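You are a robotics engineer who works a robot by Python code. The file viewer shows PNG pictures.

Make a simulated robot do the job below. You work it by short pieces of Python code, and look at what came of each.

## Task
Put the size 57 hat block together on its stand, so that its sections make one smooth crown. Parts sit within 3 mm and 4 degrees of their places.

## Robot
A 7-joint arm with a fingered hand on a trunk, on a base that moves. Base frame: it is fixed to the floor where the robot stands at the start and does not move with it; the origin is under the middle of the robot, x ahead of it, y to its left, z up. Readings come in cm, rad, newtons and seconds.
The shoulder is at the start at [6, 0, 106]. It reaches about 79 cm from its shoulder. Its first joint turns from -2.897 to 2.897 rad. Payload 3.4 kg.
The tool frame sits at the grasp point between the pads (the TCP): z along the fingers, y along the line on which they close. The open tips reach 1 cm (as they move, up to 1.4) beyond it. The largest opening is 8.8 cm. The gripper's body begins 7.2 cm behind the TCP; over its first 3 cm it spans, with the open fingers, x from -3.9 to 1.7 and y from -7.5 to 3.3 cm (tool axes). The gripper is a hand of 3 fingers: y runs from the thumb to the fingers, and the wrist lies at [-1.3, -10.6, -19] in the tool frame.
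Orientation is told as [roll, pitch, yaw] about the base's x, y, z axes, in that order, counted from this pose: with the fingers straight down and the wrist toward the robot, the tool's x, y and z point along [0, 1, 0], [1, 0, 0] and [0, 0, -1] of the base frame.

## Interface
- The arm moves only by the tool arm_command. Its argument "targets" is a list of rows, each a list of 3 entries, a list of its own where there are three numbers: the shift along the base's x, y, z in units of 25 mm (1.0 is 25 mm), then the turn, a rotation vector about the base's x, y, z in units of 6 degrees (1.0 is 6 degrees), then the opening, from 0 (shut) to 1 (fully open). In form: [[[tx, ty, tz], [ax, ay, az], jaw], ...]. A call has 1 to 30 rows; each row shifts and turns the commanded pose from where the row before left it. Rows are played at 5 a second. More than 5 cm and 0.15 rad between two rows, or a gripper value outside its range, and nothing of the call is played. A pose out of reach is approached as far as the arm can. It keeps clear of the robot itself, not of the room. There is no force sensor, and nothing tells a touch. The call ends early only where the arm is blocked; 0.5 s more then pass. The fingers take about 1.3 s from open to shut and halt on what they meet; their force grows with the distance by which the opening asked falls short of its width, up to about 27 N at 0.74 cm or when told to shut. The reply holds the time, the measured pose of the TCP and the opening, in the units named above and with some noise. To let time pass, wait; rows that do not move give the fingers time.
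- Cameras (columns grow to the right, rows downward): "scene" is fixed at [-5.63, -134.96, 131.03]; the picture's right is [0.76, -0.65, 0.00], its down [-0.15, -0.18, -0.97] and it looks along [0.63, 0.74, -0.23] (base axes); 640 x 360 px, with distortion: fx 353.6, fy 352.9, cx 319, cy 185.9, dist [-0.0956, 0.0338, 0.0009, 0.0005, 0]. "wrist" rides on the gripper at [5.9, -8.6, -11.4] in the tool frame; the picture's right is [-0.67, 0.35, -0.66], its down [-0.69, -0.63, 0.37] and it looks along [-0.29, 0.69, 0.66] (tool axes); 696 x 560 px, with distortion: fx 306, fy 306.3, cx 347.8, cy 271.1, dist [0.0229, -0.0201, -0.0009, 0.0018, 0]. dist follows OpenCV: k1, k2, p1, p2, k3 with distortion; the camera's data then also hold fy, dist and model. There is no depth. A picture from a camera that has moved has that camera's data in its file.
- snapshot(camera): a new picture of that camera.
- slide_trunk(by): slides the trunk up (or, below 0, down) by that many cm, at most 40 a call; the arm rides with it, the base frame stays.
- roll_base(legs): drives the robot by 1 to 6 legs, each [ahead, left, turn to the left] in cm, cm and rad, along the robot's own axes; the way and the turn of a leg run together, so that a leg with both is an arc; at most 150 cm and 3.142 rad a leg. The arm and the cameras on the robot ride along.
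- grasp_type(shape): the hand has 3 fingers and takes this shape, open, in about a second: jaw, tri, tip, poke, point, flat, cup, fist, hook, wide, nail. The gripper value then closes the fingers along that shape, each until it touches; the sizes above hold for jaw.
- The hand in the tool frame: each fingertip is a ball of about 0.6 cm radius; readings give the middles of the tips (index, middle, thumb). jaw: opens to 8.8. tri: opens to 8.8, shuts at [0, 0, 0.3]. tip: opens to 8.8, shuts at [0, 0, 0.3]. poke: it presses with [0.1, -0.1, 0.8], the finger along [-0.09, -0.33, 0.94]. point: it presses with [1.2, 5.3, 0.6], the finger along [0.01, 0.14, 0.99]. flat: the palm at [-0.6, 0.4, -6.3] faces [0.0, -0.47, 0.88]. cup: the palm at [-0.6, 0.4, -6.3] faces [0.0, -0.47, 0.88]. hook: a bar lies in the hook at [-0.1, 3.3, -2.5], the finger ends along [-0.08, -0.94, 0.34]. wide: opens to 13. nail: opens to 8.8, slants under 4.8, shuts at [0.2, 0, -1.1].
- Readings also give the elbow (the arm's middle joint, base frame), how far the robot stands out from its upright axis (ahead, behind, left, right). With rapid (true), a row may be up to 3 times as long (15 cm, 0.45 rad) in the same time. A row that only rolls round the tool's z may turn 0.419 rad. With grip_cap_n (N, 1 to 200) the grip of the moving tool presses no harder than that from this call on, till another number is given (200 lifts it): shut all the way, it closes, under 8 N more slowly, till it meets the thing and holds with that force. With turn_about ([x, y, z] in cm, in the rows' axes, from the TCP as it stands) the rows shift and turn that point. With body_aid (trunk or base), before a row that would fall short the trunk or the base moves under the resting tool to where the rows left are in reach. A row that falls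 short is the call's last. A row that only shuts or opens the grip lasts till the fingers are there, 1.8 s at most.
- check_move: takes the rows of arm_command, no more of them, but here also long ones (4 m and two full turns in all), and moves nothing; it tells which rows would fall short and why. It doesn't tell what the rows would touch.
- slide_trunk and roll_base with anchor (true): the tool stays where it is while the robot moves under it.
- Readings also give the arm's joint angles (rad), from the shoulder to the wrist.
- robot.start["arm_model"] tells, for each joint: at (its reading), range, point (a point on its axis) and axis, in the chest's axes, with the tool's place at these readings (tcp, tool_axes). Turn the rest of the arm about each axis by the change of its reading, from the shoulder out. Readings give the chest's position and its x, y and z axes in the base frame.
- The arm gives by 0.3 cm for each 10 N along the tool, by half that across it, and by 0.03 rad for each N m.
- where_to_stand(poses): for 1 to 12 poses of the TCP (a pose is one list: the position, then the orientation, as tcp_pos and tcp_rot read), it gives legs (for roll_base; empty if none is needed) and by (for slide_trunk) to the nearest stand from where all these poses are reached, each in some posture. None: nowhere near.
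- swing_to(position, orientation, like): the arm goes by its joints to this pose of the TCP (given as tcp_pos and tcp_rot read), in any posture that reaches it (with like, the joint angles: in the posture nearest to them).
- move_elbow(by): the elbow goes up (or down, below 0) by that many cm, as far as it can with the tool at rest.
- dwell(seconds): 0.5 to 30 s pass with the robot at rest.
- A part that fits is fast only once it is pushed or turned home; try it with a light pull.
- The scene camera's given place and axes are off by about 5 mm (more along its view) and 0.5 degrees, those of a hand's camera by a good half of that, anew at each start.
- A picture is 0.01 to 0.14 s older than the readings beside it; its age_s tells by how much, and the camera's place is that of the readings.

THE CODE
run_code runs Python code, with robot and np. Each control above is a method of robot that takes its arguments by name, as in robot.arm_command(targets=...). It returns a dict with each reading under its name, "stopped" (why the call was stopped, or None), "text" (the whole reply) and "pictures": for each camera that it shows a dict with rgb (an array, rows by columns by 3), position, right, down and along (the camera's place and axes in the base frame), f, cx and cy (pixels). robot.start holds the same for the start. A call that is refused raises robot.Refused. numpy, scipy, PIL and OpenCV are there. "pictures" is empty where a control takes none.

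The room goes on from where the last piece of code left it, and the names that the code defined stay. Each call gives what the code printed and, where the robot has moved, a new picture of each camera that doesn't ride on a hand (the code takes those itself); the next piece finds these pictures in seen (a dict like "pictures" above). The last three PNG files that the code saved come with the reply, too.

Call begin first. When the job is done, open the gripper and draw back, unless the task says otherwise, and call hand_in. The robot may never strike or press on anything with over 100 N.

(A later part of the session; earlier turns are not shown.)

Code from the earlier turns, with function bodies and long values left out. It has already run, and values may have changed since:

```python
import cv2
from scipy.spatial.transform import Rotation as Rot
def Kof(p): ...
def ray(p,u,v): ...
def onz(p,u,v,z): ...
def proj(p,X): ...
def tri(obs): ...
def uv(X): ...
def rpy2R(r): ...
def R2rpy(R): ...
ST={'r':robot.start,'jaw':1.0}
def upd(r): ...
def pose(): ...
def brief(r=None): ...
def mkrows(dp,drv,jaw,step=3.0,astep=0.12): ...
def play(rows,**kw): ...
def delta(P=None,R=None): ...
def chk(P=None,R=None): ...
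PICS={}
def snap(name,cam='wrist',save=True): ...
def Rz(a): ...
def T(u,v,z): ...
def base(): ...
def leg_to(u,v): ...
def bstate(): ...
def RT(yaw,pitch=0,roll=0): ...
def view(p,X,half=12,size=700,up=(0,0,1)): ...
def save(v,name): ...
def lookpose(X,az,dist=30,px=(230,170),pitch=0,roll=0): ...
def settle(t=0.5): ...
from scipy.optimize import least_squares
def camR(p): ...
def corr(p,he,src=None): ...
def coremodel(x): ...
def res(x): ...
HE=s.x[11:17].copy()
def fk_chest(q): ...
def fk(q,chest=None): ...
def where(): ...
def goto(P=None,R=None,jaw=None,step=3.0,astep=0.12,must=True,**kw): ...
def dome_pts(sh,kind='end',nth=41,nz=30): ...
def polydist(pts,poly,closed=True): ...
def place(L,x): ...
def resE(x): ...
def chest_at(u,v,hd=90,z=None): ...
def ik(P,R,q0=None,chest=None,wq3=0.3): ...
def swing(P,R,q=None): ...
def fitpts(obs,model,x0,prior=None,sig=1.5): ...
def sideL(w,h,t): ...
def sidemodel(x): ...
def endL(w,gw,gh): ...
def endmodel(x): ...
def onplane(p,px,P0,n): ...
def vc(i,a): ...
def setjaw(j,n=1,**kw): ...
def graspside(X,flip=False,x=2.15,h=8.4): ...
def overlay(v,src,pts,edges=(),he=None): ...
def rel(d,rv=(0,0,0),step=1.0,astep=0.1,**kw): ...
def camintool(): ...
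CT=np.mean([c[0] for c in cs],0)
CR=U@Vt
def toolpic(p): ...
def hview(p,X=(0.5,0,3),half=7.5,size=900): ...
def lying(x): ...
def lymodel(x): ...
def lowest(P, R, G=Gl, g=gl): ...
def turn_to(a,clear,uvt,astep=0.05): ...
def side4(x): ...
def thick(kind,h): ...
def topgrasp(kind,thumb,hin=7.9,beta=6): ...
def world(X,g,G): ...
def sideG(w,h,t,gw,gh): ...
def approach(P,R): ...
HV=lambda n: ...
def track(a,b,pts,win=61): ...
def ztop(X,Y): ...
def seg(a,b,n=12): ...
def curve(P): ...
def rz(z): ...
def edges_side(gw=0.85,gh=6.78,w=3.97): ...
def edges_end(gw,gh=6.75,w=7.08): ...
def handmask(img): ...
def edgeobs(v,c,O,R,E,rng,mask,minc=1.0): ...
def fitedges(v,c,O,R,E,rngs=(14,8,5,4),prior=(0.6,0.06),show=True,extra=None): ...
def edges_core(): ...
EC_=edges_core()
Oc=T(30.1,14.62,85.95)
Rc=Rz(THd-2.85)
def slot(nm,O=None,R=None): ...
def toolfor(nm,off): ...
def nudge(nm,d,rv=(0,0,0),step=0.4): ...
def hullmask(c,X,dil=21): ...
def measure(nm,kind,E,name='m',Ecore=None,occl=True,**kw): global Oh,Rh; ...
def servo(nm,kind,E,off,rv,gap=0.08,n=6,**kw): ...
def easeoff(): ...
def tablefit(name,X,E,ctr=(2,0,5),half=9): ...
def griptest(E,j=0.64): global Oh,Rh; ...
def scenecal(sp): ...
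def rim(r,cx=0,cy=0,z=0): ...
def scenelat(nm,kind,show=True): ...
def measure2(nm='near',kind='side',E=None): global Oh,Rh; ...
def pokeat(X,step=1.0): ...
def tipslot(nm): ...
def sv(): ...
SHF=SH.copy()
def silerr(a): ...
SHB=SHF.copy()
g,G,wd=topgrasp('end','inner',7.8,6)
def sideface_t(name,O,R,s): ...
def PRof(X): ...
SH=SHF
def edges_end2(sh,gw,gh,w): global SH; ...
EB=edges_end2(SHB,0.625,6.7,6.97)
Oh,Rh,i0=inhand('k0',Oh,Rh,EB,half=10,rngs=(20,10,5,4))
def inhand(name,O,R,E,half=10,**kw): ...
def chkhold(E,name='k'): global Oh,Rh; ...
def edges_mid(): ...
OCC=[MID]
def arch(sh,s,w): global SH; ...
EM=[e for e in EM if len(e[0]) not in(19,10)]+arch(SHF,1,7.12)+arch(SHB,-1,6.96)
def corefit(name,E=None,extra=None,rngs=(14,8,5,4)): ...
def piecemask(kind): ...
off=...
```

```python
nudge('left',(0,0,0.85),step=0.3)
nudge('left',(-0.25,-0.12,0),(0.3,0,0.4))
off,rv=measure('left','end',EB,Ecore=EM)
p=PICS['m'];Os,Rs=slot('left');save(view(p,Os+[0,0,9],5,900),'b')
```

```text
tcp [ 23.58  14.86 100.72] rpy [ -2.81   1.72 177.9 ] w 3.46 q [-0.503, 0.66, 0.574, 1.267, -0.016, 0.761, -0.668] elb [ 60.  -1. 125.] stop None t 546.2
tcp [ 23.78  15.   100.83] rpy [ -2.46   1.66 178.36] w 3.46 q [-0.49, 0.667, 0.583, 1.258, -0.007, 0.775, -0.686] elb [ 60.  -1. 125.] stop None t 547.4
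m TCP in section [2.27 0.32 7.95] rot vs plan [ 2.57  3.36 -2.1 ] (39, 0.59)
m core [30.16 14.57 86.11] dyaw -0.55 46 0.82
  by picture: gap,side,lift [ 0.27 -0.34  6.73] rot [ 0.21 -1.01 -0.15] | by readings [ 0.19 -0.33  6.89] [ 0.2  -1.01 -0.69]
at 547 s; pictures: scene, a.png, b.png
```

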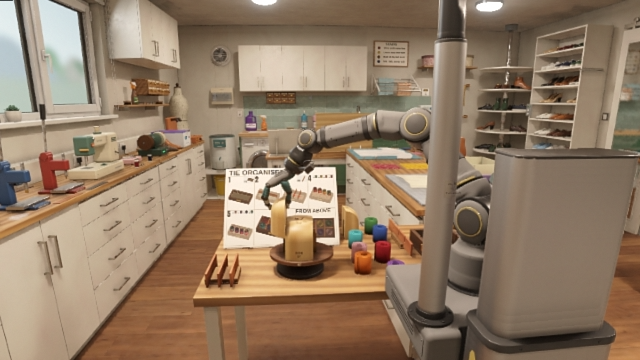

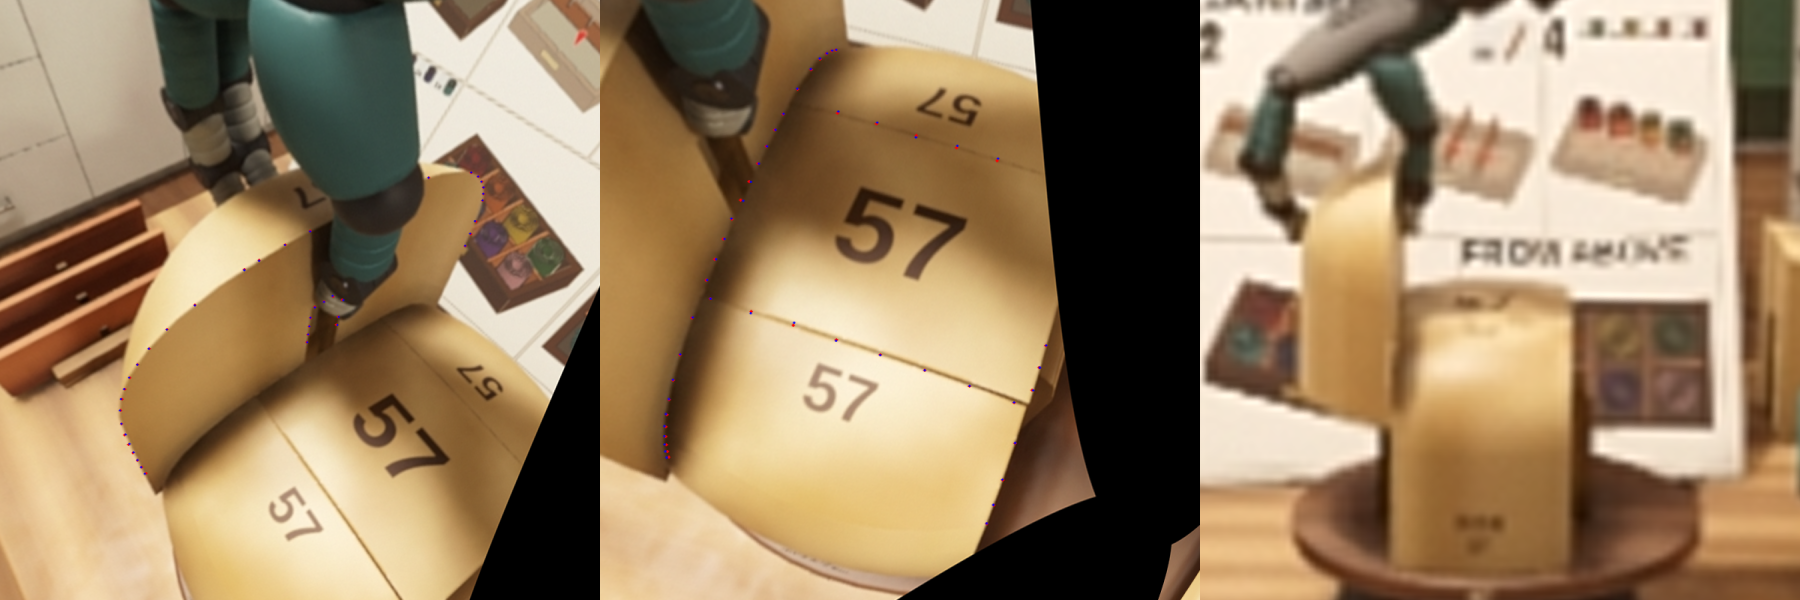

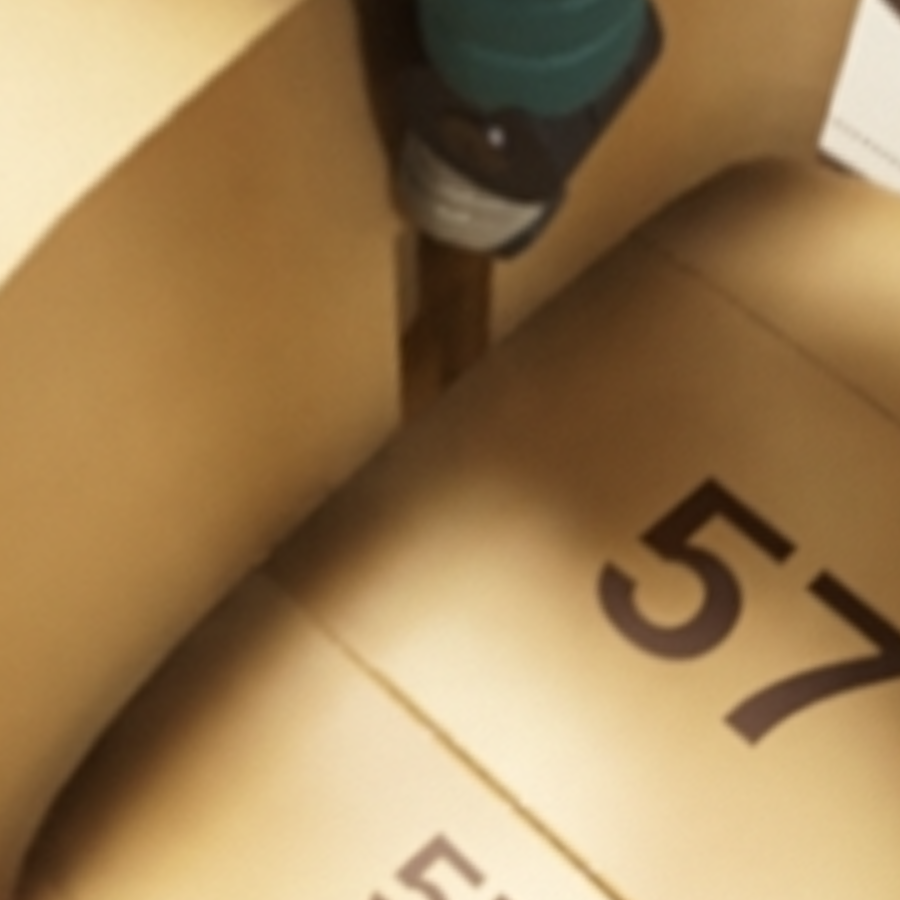

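```python
def est(nm,kind,E,Ecore):
    off,rv=measure(nm,kind,E,Ecore=Ecore);P,R=pose();Os,Rs=slot(nm);o2=Rs.T@(P+R@Oh-Os)
    o=0.65*off+0.35*o2;o[2]=o2[2];return o,rv
nudge('left',(0.1,0.15,1.2),(0,0.5,0.2))
for i in range(6):
    off,rv=est('left','end',EB,EM);print('   EST',off)
    if off[2]<7.05 and abs(off[1])<0.1 and off[0]<0.22: break
    dz=-0.3 if off[2]>7.1 else -0.03
    nudge('left',((0.1-off[0])*0.6,-off[1]*0.6,dz),step=0.2)
```

```text
tcp [ 23.62  14.68 101.88] rpy [ -2.41   2.23 178.48] w 3.46 q [-0.504, 0.654, 0.578, 1.23, -0.014, 0.815, -0.667] elb [ 60.  -2. 125.] stop None t 549.1
m TCP in section [2.29 0.34 7.96] rot vs plan [ 2.54  3.65 -2.08] (44, 0.67)
m core [30.14 14.56 86.09] dyaw -0.42 46 0.67
  by picture: gap,side,lift [ 0.25 -0.05  7.82] rot [ 0.21 -0.15 -0.16] | by readings [ 0.2  -0.03  7.96] [ 0.21 -0.15 -0.58]
   EST [ 0.23 -0.04  7.96]
tcp [ 23.73  14.54 101.62] rpy [ -2.29   2.06 178.42] w 3.44 q [-0.501, 0.653, 0.579, 1.243, -0.012, 0.805, -0.668] elb [ 60.  -2. 125.] stop None t 550.6
m TCP in section [2.29 0.36 7.96] rot vs plan [ 3.35  3.11 -1.96] (45, 0.85)
m core [30.14 14.48 86.05] dyaw -0.39 48 0.84
  by picture: gap,side,lift [0.23 0.1  7.57] rot [ 1.14 -0.84 -0.08] | by readings [0.18 0.21 7.67] [ 1.13 -0.84 -0.47]
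   EST [0.21 0.14 7.67]
tcp [ 23.76  14.61 101.43] rpy [ -2.29   2.06 178.42] w 3.44 q [-0.497, 0.654, 0.579, 1.248, -0.01, 0.798, -0.672] elb [ 60.  -1. 125.] stop None t 551.8
m TCP in section [2.26 0.37 7.95] rot vs plan [ 3.74  2.91 -1.95] (45, 0.63)
m core [30.16 14.59 86.18] dyaw -0.45 47 0.94
  by picture: gap,side,lift [0.27 0.2  7.26] rot [ 1.54 -1.04 -0.01] | by readings [0.21 0.19 7.49] [ 1.53 -1.04 -0.45]
   EST [0.25 0.2  7.49]
tcp [ 23.79  14.78 101.17] rpy [ -2.35   2.12 178.36] w 3.42 q [-0.494, 0.658, 0.581, 1.255, -0.009, 0.789, -0.677] elb [ 60.  -1. 125.] stop None t 553.0
m TCP in section [2.24 0.38 7.96] rot vs plan [ 4.16  2.83 -2.05] (44, 0.68)
m core [30.22 14.65 86.11] dyaw -0.28 51 0.68
  by picture: gap,side,lift [0.33 0.12 7.05] rot [ 1.9  -1.06 -0.31] | by readings [0.21 0.06 7.21] [ 1.9  -1.07 -0.59]
   EST [0.29 0.1  7.21]
tcp [ 23.97  14.81 100.85] rpy [ -2.41   1.95 178.42] w 3.42 q [-0.489, 0.658, 0.583, 1.265, -0.007, 0.778, -0.682] elb [ 60.  -1. 125.] stop None t 554.3
m TCP in section [2.19 0.41 7.95] rot vs plan [ 4.54  2.18 -2.03] (41, 0.67)
m core [30.14 14.58 86.2 ] dyaw -0.38 50 0.69
  by picture: gap,side,lift [0.24 0.02 6.62] rot [ 2.24 -1.88 -0.11] | by readings [0.2  0.03 6.87] [ 2.23 -1.88 -0.48]
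   EST [0.22 0.03 6.87]
tcp [ 23.86  14.81 100.78] rpy [ -2.41   1.95 178.42] w 3.43 q [-0.485, 0.658, 0.585, 1.267, -0.005, 0.777, -0.686] elb [ 60.  -1. 125.] stop None t 555.3
m TCP in section [2.17 0.4  7.96] rot vs plan [ 4.62  2.09 -2.06] (42, 0.65)
m core [30.23 14.71 86.18] dyaw -0.25 50 0.7
  by picture: gap,side,lift [0.46 0.17 6.56] rot [ 2.31 -1.96 -0.26] | by readings [0.34 0.06 6.79] [ 2.3  -1.97 -0.51]
   EST [0.42 0.13 6.79]
tcp [ 23.98  14.88 100.7 ] rpy [ -2.41   1.83 178.42] w 3.46 q [-0.483, 0.658, 0.585, 1.271, -0.003, 0.775, -0.688] elb [ 60.  -1. 125.] stop None t 556.5
at 557 s; pictures: scene, a.png
```

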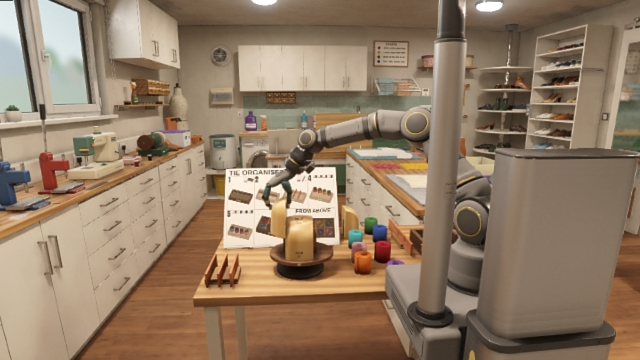

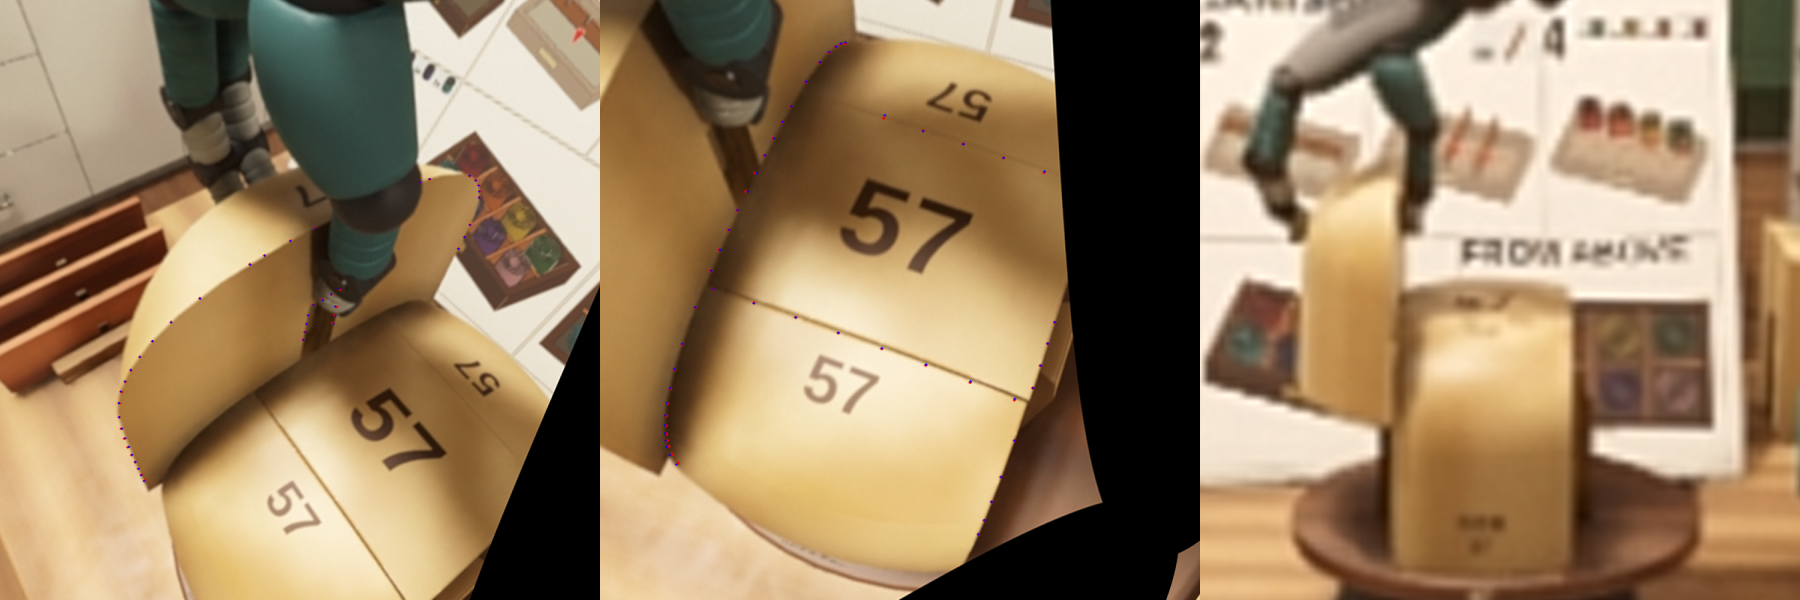

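```python
nudge('left',(0.38,0,0.35),step=0.2)
off,rv=est('left','end',EB,EM);print(off)
Os,Rs=slot('left');vd=view(PICS['m'],Os+[0,0,10.3],4.5,900);save(vd,'b')
```

```text
tcp [ 23.87  15.   101.07] rpy [ -2.41   2.18 178.3 ] w 3.35 q [-0.496, 0.663, 0.578, 1.246, -0.01, 0.794, -0.677] elb [ 60.  -1. 125.] stop None t 558.1
m TCP in section [2.16 0.29 8.04] rot vs plan [ 2.5   3.06 -1.75] (38, 0.56)
m core [30.15 14.59 86.08] dyaw -0.3 47 0.79
  by picture: gap,side,lift [ 0.24 -0.32  6.92] rot [ 0.16 -0.79 -0.1 ] | by readings [ 0.19 -0.32  7.05] [ 0.16 -0.79 -0.41]
[ 0.22 -0.32  7.05]
at 558 s; pictures: scene, a.png, b.png
```

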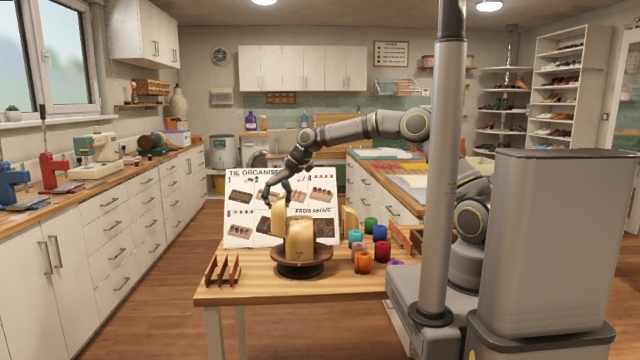

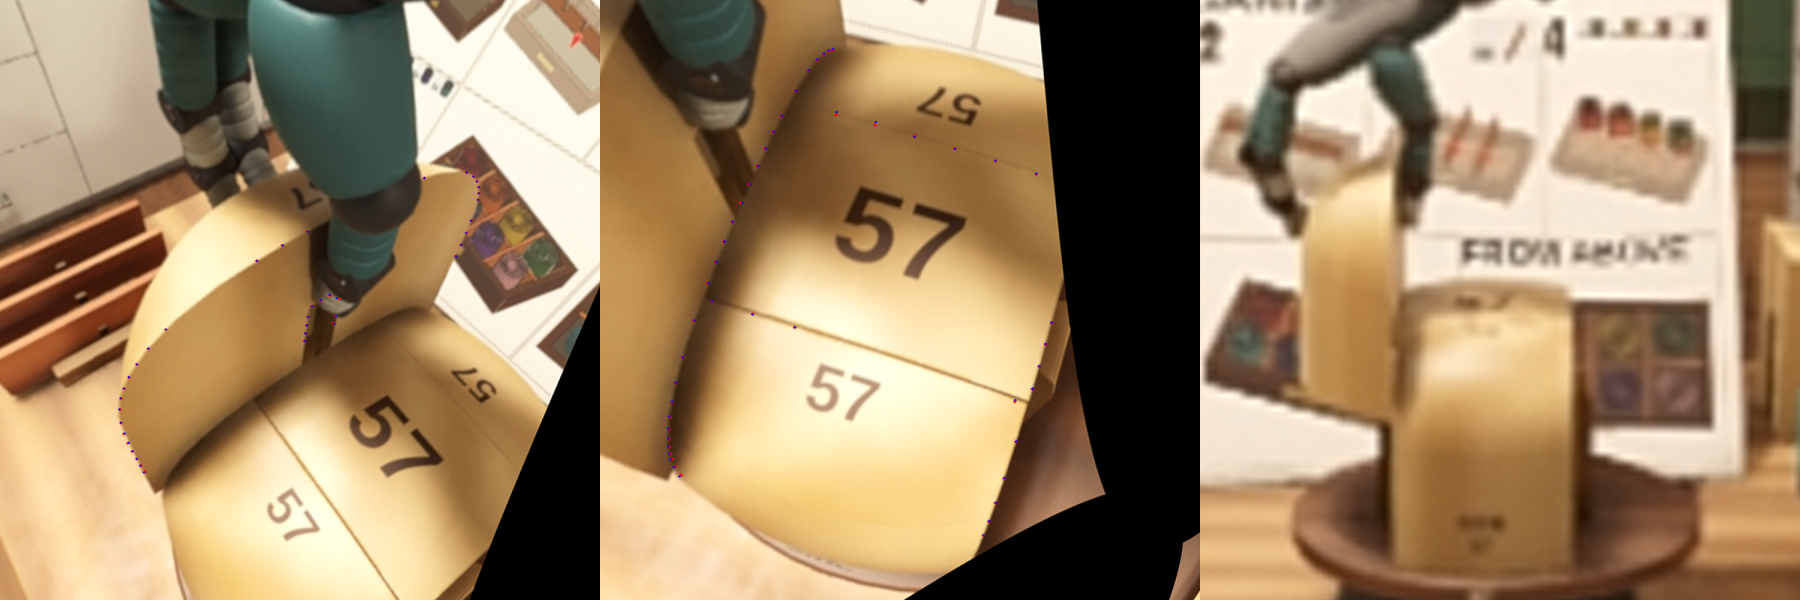

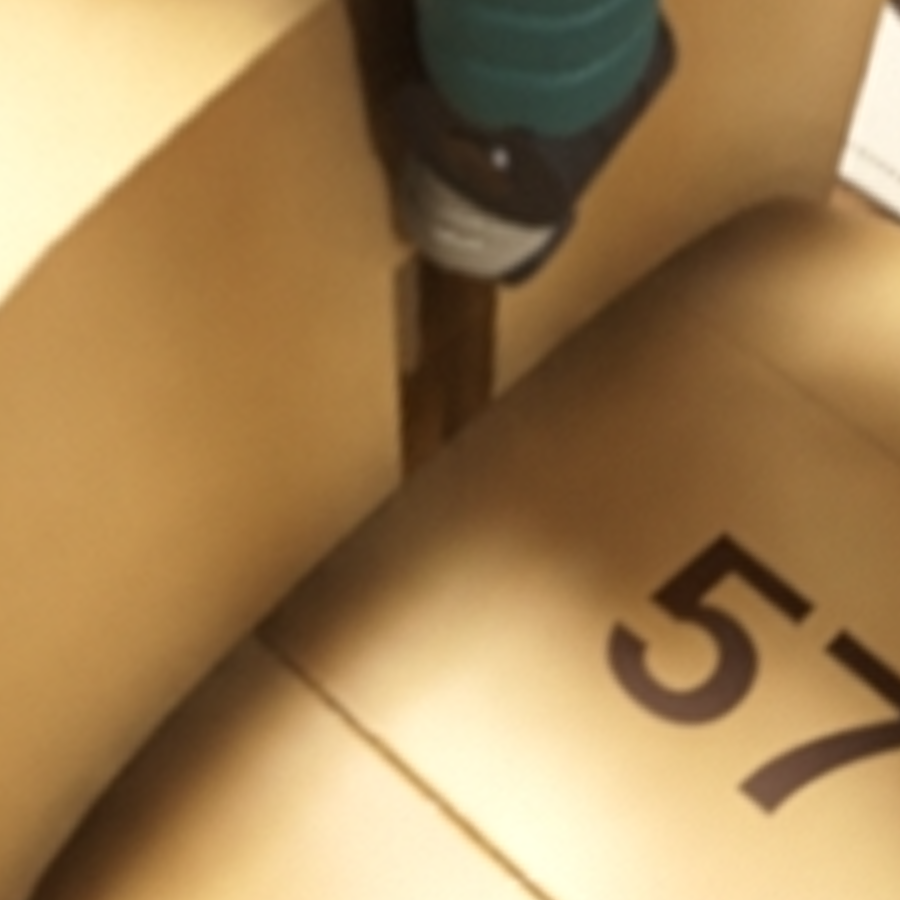

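```python
def direct(nm,vd,src,pts):
    Os,Rs=slot(nm);c=corr(vd,HE,src);L=np.array([Rs.T@(onplane(c,q,Os,Rs[:,0])-Os) for q in pts]);print(L[:,1:].round(2).tolist())
    s=L[2:,1].mean()-L[:2,1].mean();print('direct side',s.round(2),'seam distance',abs(L[0,1]-L[1,1]).round(2));return s
direct('left',vd,PICS['m'],[(258,632),(655,280),(402,485),(494,397)])
```

```text
[[2.63, 9.85], [-3.28, 9.62], [0.63, 10.19], [-0.7, 10.28]]
direct side 0.29 seam distance 5.91
at 558 s; pictures: none, as the robot has not moved
```

```python
def overlay_both(nm,E,name='m',half=5.5):
    p=PICS[name];Os,Rs=slot(nm);v=view(p,Os+[0,0,10.3]-Rs[:,0]*1.0,half,1000);c=corr(v,HE,p);O,R,_=corefit(name,EM,rngs=(18,10,5,4));P,Rt=pose()
    img=np.ascontiguousarray(cv2.convertScaleAbs(v['rgb'],alpha=1.15))
    for P_,D_,ns in EM:
        for a in proj(c,O+P_[P_[:,2]>8.5]@R.T) if (P_[:,2]>8.5).any() else []: cv2.circle(img,(int(a[0]*8),int(a[1]*8)),16,(255,0,0),-1,cv2.LINE_AA,3)
    for P_,D_,ns in E:
        for a in proj(c,P+(Oh+P_@Rh.T)@Rt.T): cv2.circle(img,(int(a[0]*8),int(a[1]*8)),16,(0,0,255),-1,cv2.LINE_AA,3)
    return img,v
img,vd=overlay_both('left',EB);save(img,'b')
s1=view(PICS['s_ref'],Oc+[0,0,3],13,700);s2=view(snap('s','scene',False),Oc+[0,0,3],13,700);save([s1,s2],'a')
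print(track(s1,s2,[(95,400),(600,400),(190,530),(520,530),(350,490)],51).round(1)*13/350)
```

```text
m core [30.15 14.59 86.08] dyaw -0.3 47 0.79
[[-0.01  0.01]
 [-0.21  0.13]
 [-0.12 -0.03]
 [-0.13  0.05]
 [-0.36  0.26]]
at 558 s; pictures: b.png, a.png
```

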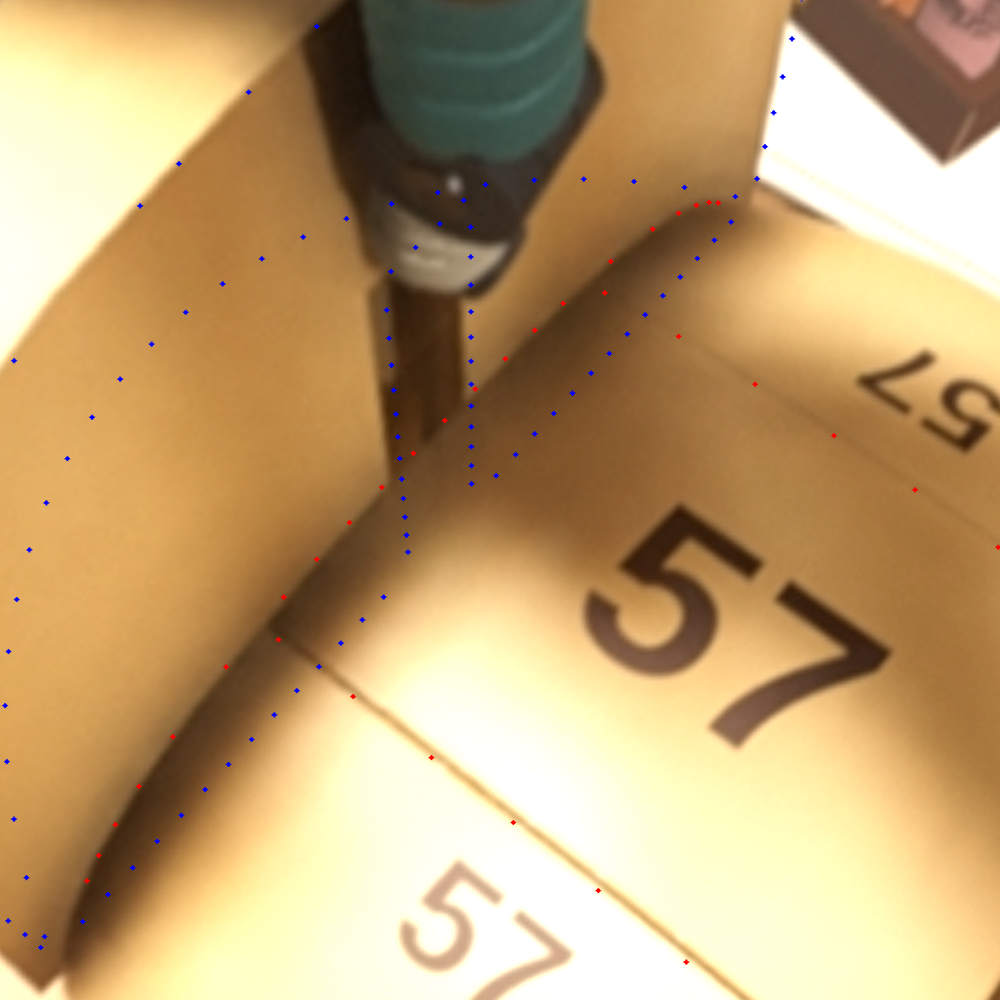

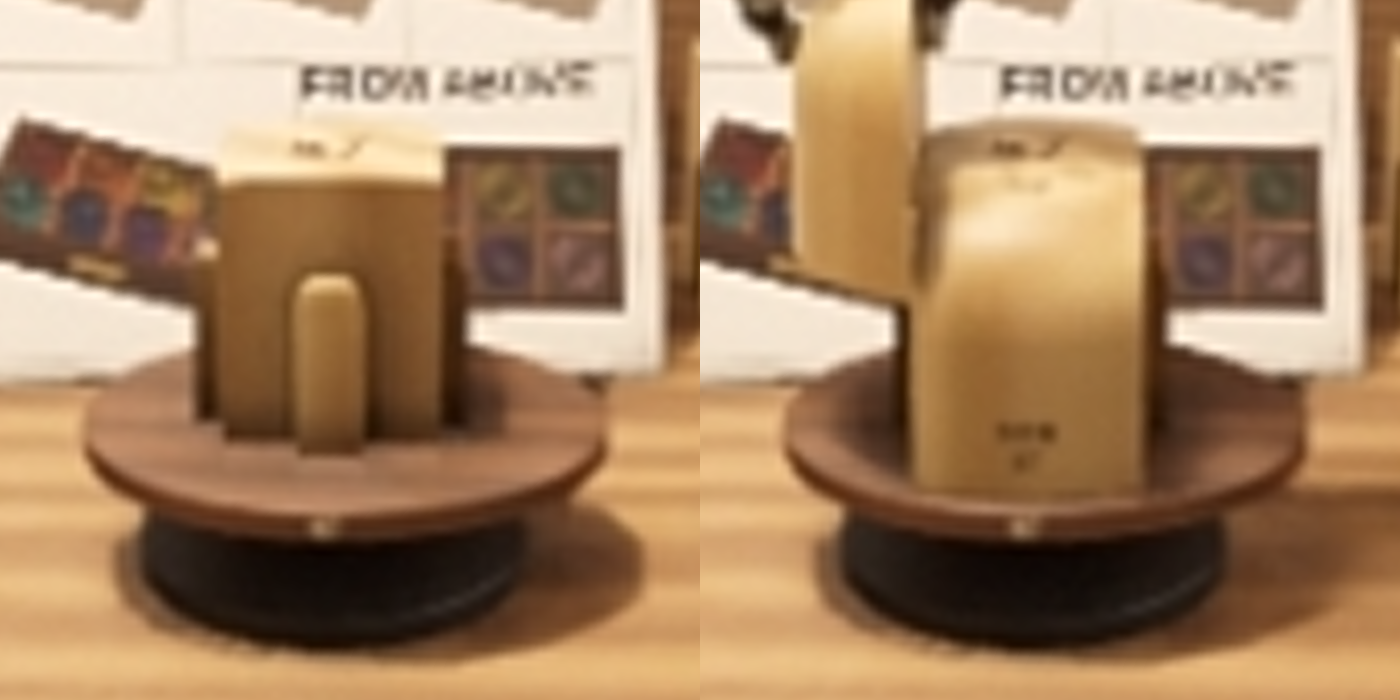

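```python
def handview(name='m',X=(0,-2,2.5),half=8.5,size=1100):
    tp=toolpic(PICS[name]);v=view(tp,X,half,size,up=(0,0,-1));return v,corr(v,HE,tp)
def drawE(v,c,O,R,E,col=(0,0,255)):
    img=np.ascontiguousarray(v['rgb'].copy())
    for P_,D_,ns in E:
        for a in proj(c,O+P_@R.T): cv2.circle(img,(int(a[0]*8),int(a[1]*8)),14,col,-1,cv2.LINE_AA,3)
    return img
v,c=handview();save(drawE(v,c,Oh,Rh,EB[:-1]),'a')
v2,c2=handview('k2');O2,R2,_=inhand('k2',-G.T@g,G.T,EB,rngs=(30,15,8,4));save(drawE(v2,c2,O2,R2,EB[:-1]),'b')
```

```text
k2 TCP in section [2.27 0.23 7.87] rot vs plan [0.92 1.94 1.1 ] (88, 0.51)
at 558 s; pictures: a.png, b.png
```

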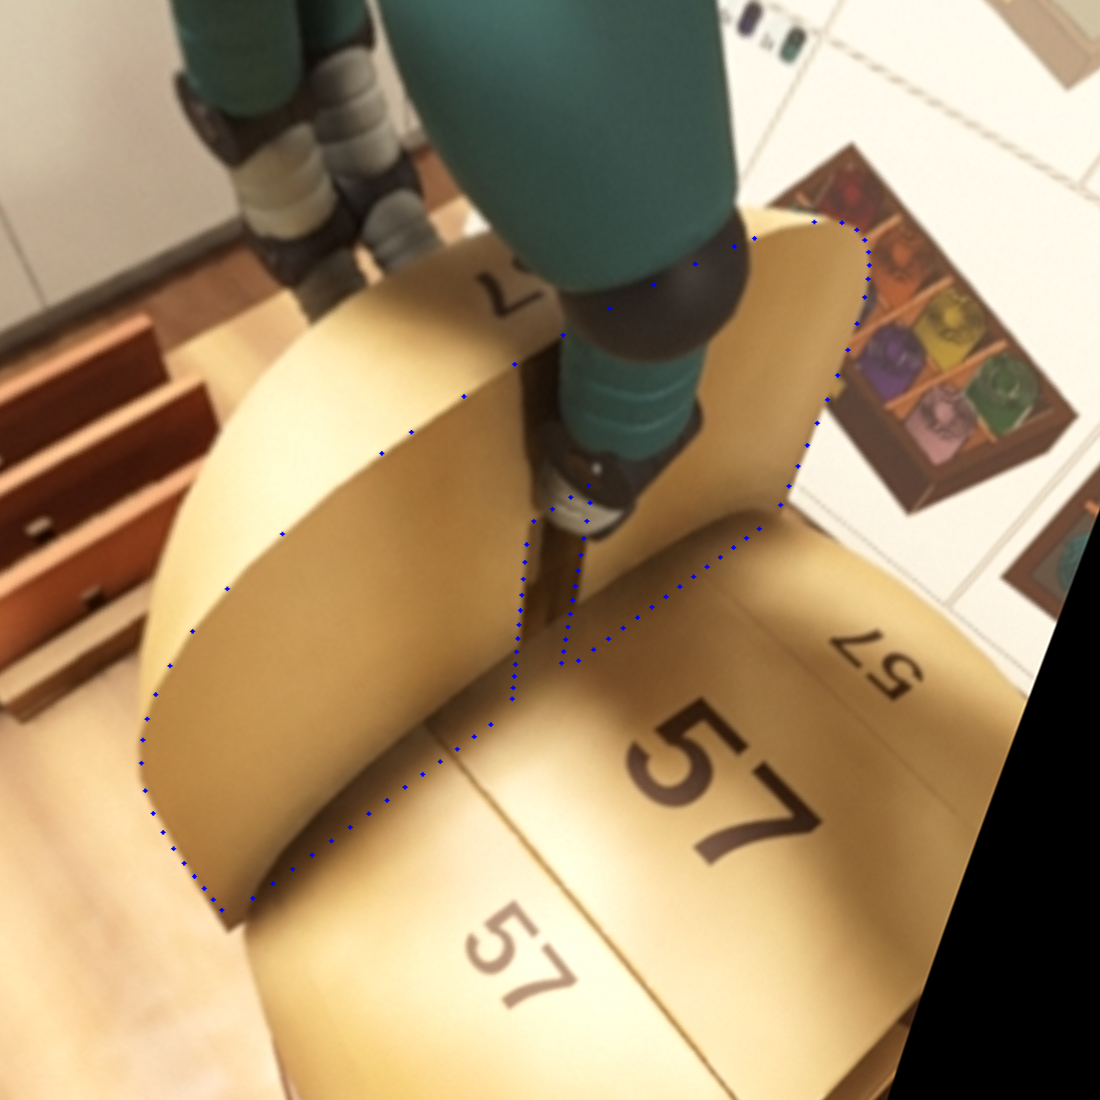

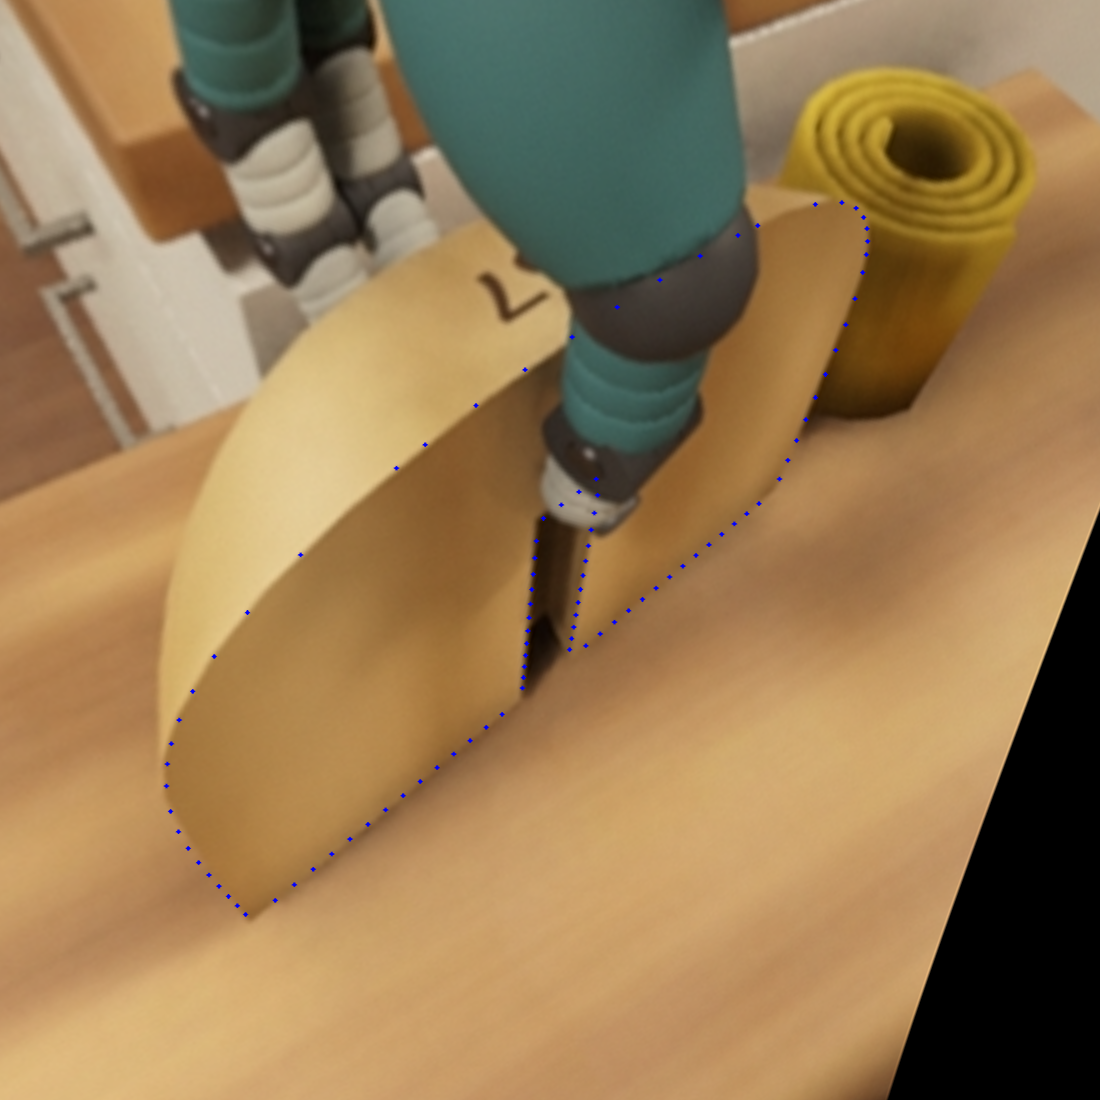

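```python
c_=camintool();print(c_[0],CT,np.degrees(Rot.from_matrix(CR.T@c_[1]).as_rotvec()))
print(np.abs(c_[1]-CR).max(),ST['r']['tcp_pos'],ST['r']['tcp_rot'])
def campose(p):
    U,_,Vt=np.linalg.svd(camR(p));Rt=U@Vt@CR.T;return np.array(p['position'])-Rt@CT,Rt
Pp,Rp=campose(c_[2]);print(uv(Pp),uv(pose()[0]),uv(fk(ST['r']['joint angles'])[0]))
```

```text
[  6.04  -8.61 -11.29] [  5.79  -8.6  -11.25] [0.03 0.04 0.  ]
0.0006316313666141493 [51.19, -49.98, 101.07] [-0.042, 0.038, 2.489]
[ 23.86  14.75 101.11] [ 23.87  15.   101.07] [ 23.85  15.1  101.26]
at 558 s; pictures: none, as the robot has not moved
```

```python
def _inhand(name,O,R,E,X=(0,-1,2.5),half=8,occl=False,**kw):
    tp=toolpic(PICS[name]);v=view(tp,X,half,900,up=(0,0,-1));c=corr(v,HE,tp);extra=None
    if occl:
        P,Rt=campose(PICS[name]);extra=np.zeros((900,900),bool)
        for pts in OCC: extra|=hullmask(c,(Oc+pts@Rc.T-P)@Rt,25)
    O,R,img,st=fitedges(v,c,O,R,E,extra=extra,**kw)
    print(name,'TCP in section',R.T@(-O),'rot vs plan',np.degrees(Rot.from_matrix(G@R).as_rotvec()),st)
    return O,R,img
def measure(nm,kind,E,name='m',Ecore=None,occl=True,**kw):
    global Oh,Rh
    p=snap(name,save=False);P,R=campose(p)
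    Oh,Rh,i1=inhand(name,Oh,Rh,E,occl=occl,**kw)
    O,Rr,i2=corefit(name,Ecore,rngs=(18,10,5,4))
    Os,Rs=slot(nm,O,Rr);off=Rs.T@(P+R@Oh-Os);rv=np.degrees(Rot.from_matrix(Rs.T@R@Rh).as_rotvec())
    Os0,Rs0=slot(nm);o2=Rs0.T@(P+R@Oh-Os0)
    print('  by picture: gap,side,lift',off,'rot',rv,'| by camera pose',o2)
    sv=view(snap('s','scene',False),Oc+[0,0,11],14,600)
    save([cv2.resize(i1,(600,600),interpolation=cv2.INTER_AREA),cv2.resize(i2,(600,600),interpolation=cv2.INTER_AREA),sv['rgb']],'a')
    return off,rv,o2
off,rv,o2=measure('left','end',EB,Ecore=EM)
nudge('left',(0.1,0,-0.25),(0,0.5,0.2),step=0.15)
off,rv,o2=measure('left','end',EB,Ecore=EM)
vd=view(PICS['m'],slot('left')[0]+[0,0,10.3],4.5,900);save(vd,'b')
```

```text
m TCP in section [2.18 0.33 8.  ] rot vs plan [ 3.25  2.91 -1.64] (44, 0.63)
m core [30.15 14.59 86.07] dyaw -0.25 47 0.39
  by picture: gap,side,lift [ 0.25 -0.02  7.  ] rot [ 0.89 -0.98 -0.02] | by camera pose [ 0.2  -0.02  7.12]
tcp [ 23.71  14.97 100.79] rpy [ -2.41   2.46 178.7 ] w 3.35 q [-0.503, 0.675, 0.576, 1.232, -0.017, 0.805, -0.679] elb [ 60.  -1. 125.] stop None t 559.6
m TCP in section [2.17 0.33 8.01] rot vs plan [ 3.81  3.17 -1.52] (40, 0.83)
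m core [30.08 14.53 86.15] dyaw 0.38 45 0.61
  by picture: gap,side,lift [ 0.23 -0.01  6.74] rot [ 1.52 -0.32 -0.06] | by camera pose [0.24 0.11 6.94]
at 560 s; pictures: scene, a.png, b.png
```

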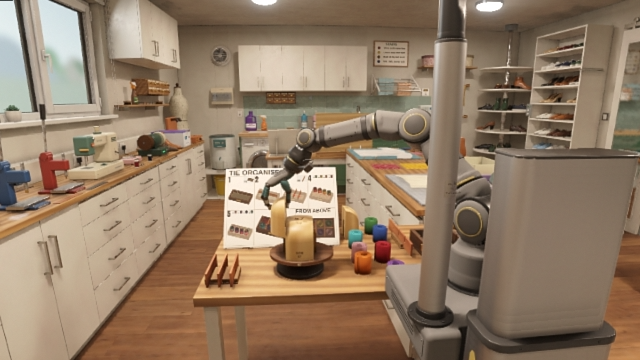

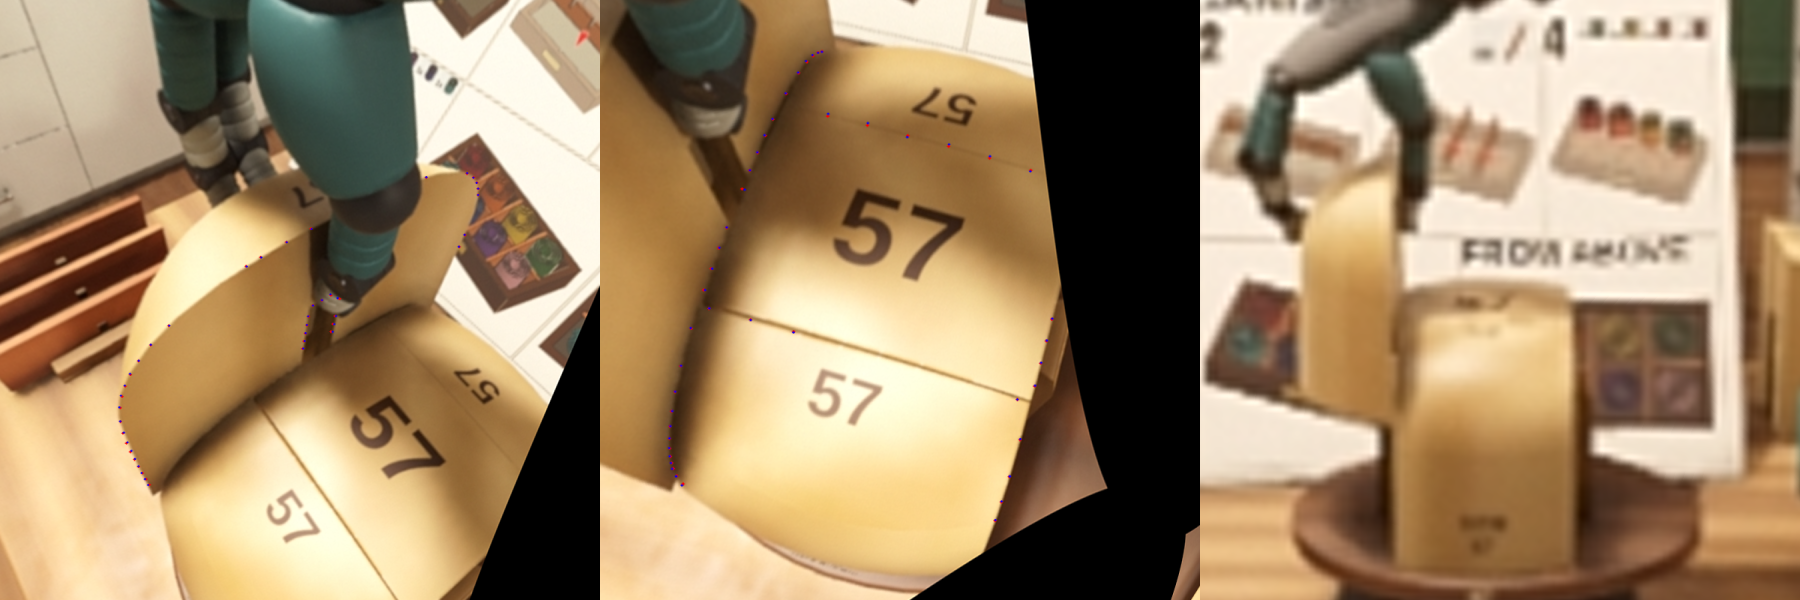

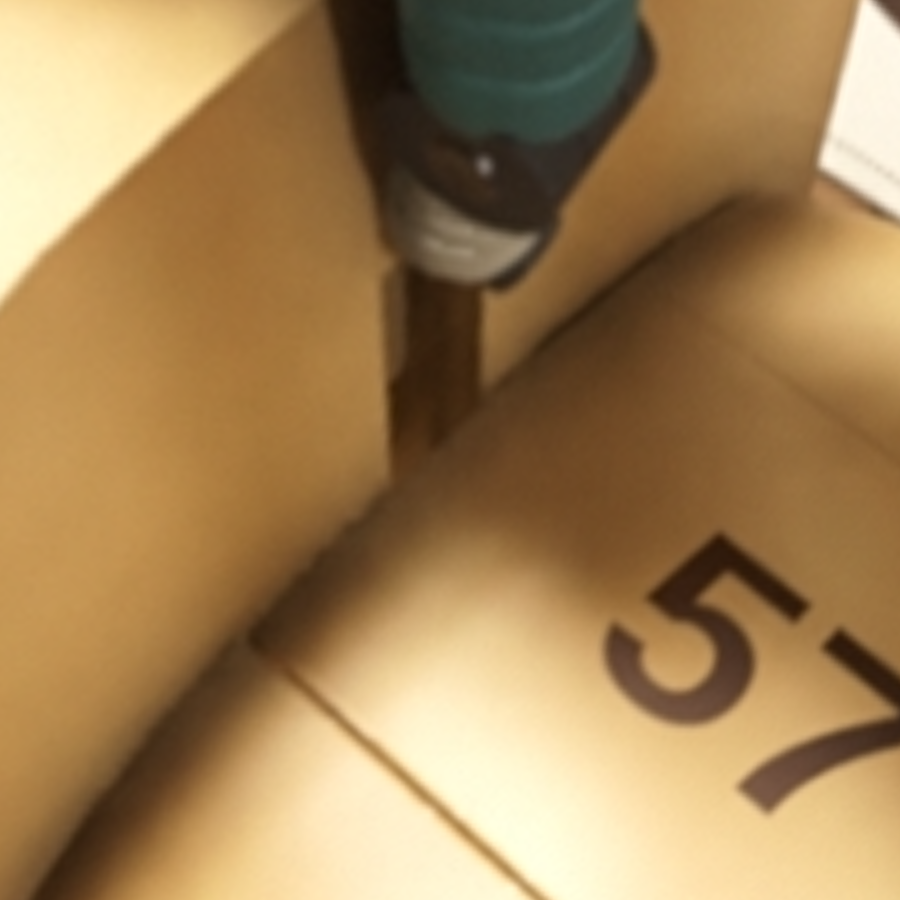

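```python
BI=np.array([0.18,-0.21,0])
for i in range(4):
    e=off-BI
    if abs(e[1])<0.08 and abs(rv[0])<1.2: break
    nudge('left',(0,-e[1]*0.75,0.08 if o2[2]<6.85 else 0),(-rv[0]*0.6,0,0),step=0.15)
    off,rv,o2=measure('left','end',EB,Ecore=EM)
print(off-BI)
vd=view(PICS['m'],slot('left')[0]+[0,0,10.3],4.5,900);save(vd,'b')
```

```text
tcp [ 23.74  14.95 100.79] rpy [ -3.27   3.04 178.59] w 3.43 q [-0.517, 0.668, 0.565, 1.236, -0.033, 0.798, -0.67] elb [ 60.  -1. 125.] stop None t 560.6
m TCP in section [2.19 0.34 7.99] rot vs plan [ 4.58  3.31 -2.35] (40, 0.52)
m core [30.26 14.55 86.17] dyaw -0.2 44 0.97
  by picture: gap,side,lift [0.18 0.02 6.73] rot [ 1.35  0.29 -0.33] | by camera pose [0.02 0.06 6.95]
tcp [ 23.77  14.96 100.88] rpy [ -4.3    2.69 178.59] w 3.44 q [-0.517, 0.658, 0.562, 1.253, -0.04, 0.778, -0.67] elb [ 60.  -2. 125.] stop None t 561.9
m TCP in section [2.19 0.35 7.98] rot vs plan [ 6.21  3.28 -2.34] (41, 0.54)
m core [30.18 14.73 86.13] dyaw -0.57 40 1.03
  by picture: gap,side,lift [0.19 0.09 6.73] rot [1.92 0.03 0.04] | by camera pose [ 0.12 -0.06  6.91]
tcp [ 23.72  15.19 100.81] rpy [ -5.21   2.81 178.42] w 3.43 q [-0.522, 0.651, 0.557, 1.264, -0.049, 0.763, -0.667] elb [ 60.  -2. 125.] stop None t 563.0
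m TCP in section [2.18 0.37 8.01] rot vs plan [ 7.26  3.59 -2.46] (42, 0.51)
m core [30.15 14.72 86.16] dyaw -0.19 48 1.04
  by picture: gap,side,lift [ 0.19 -0.11  6.61] rot [ 1.93  0.29 -0.46] | by camera pose [ 0.14 -0.22  6.82]
tcp [ 23.69  15.04 100.89] rpy [ -6.36   2.69 178.36] w 3.43 q [-0.529, 0.639, 0.55, 1.279, -0.059, 0.747, -0.66] elb [ 60.  -1. 125.] stop None t 564.0
m TCP in section [2.18 0.34 8.02] rot vs plan [ 6.46  4.06 -2.33] (42, 0.73)
m core [30.06 14.53 86.2 ] dyaw -0.2 46 0.99
  by picture: gap,side,lift [ 0.16 -0.24  6.66] rot [ 0.15  0.66 -0.32] | by camera pose [ 0.2  -0.16  6.9 ]
[-0.02 -0.03  6.66]
at 564 s; pictures: scene, a.png, b.png
```

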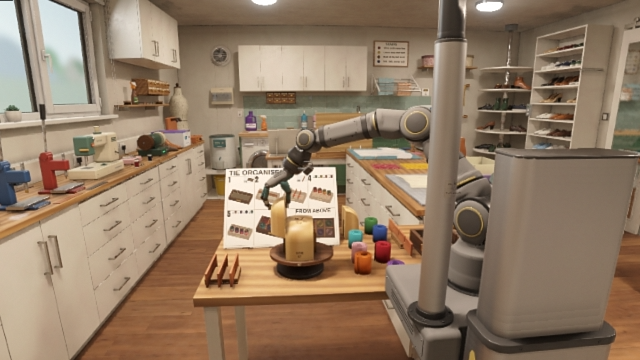

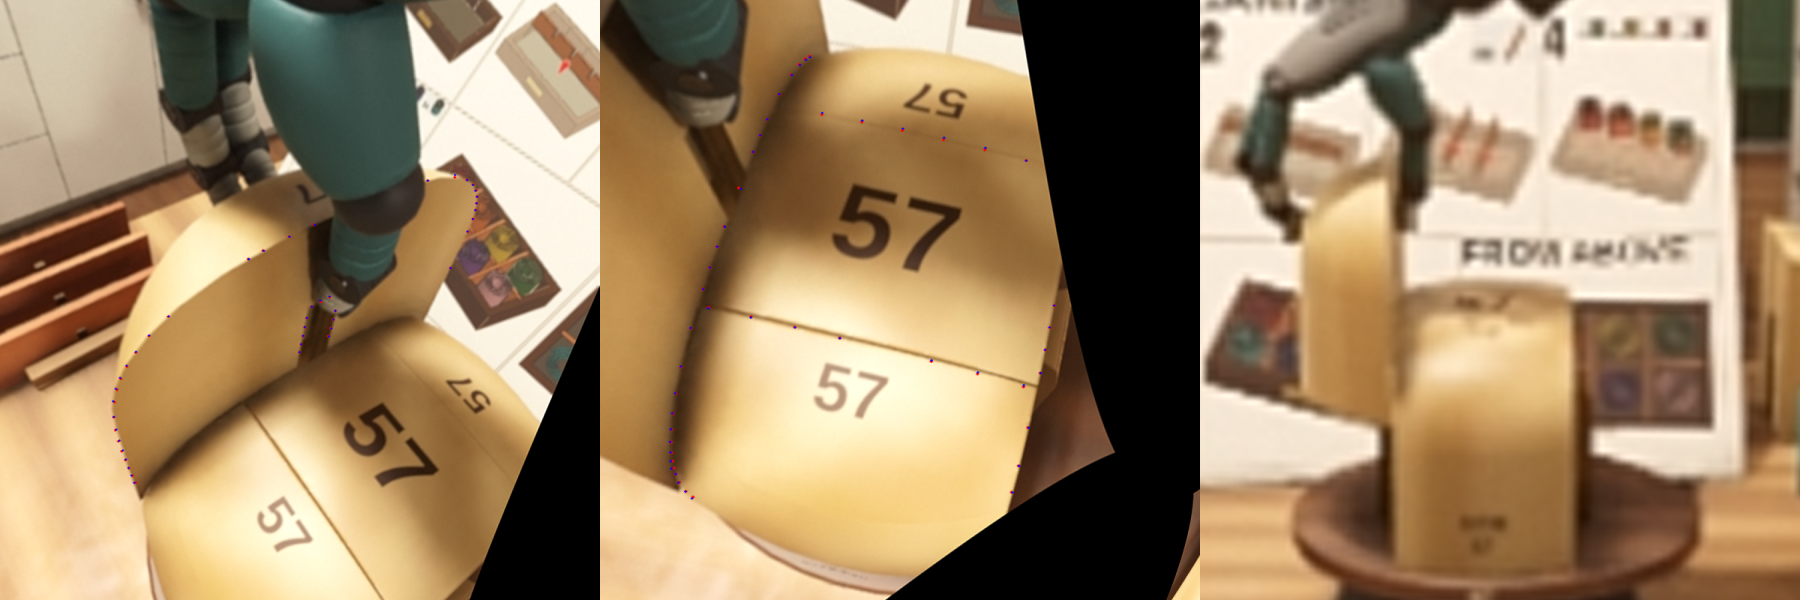

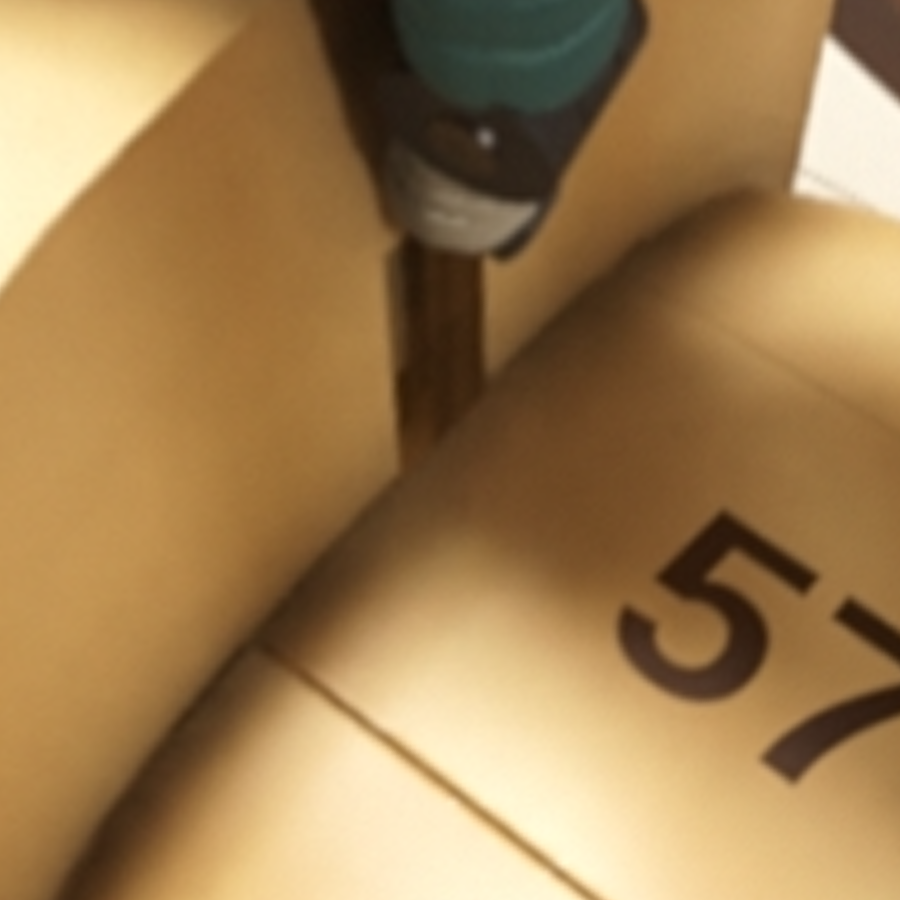

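```python
direct('left',vd,PICS['m'],[(253,643),(622,268),(402,475),(486,390)])
z0=pose()[0][2]
nudge('left',(0,0,-0.85),step=0.15);off,rv,o2=measure('left','end',EB,Ecore=EM);print('went down',z0-pose()[0][2])
```

```text
[[2.83, 10.22], [-2.97, 10.07], [0.66, 10.49], [-0.64, 10.46]]
direct side 0.08 seam distance 5.8
tcp [23.63 15.04 99.85] rpy [ -6.36   2.81 178.36] w 3.43 q [-0.531, 0.653, 0.546, 1.288, -0.063, 0.726, -0.663] elb [ 60.  -2. 125.] stop None t 566.2
m TCP in section [2.17 0.33 8.03] rot vs plan [ 5.89  4.44 -2.38] (42, 0.5)
m core [29.99 14.52 86.25] dyaw -0.05 41 1.13
  by picture: gap,side,lift [ 0.15 -0.36  5.69] rot [-0.31  1.2  -0.63] | by camera pose [ 0.25 -0.26  5.99]
went down 1.0400000000000063
at 566 s; pictures: scene, a.png
```

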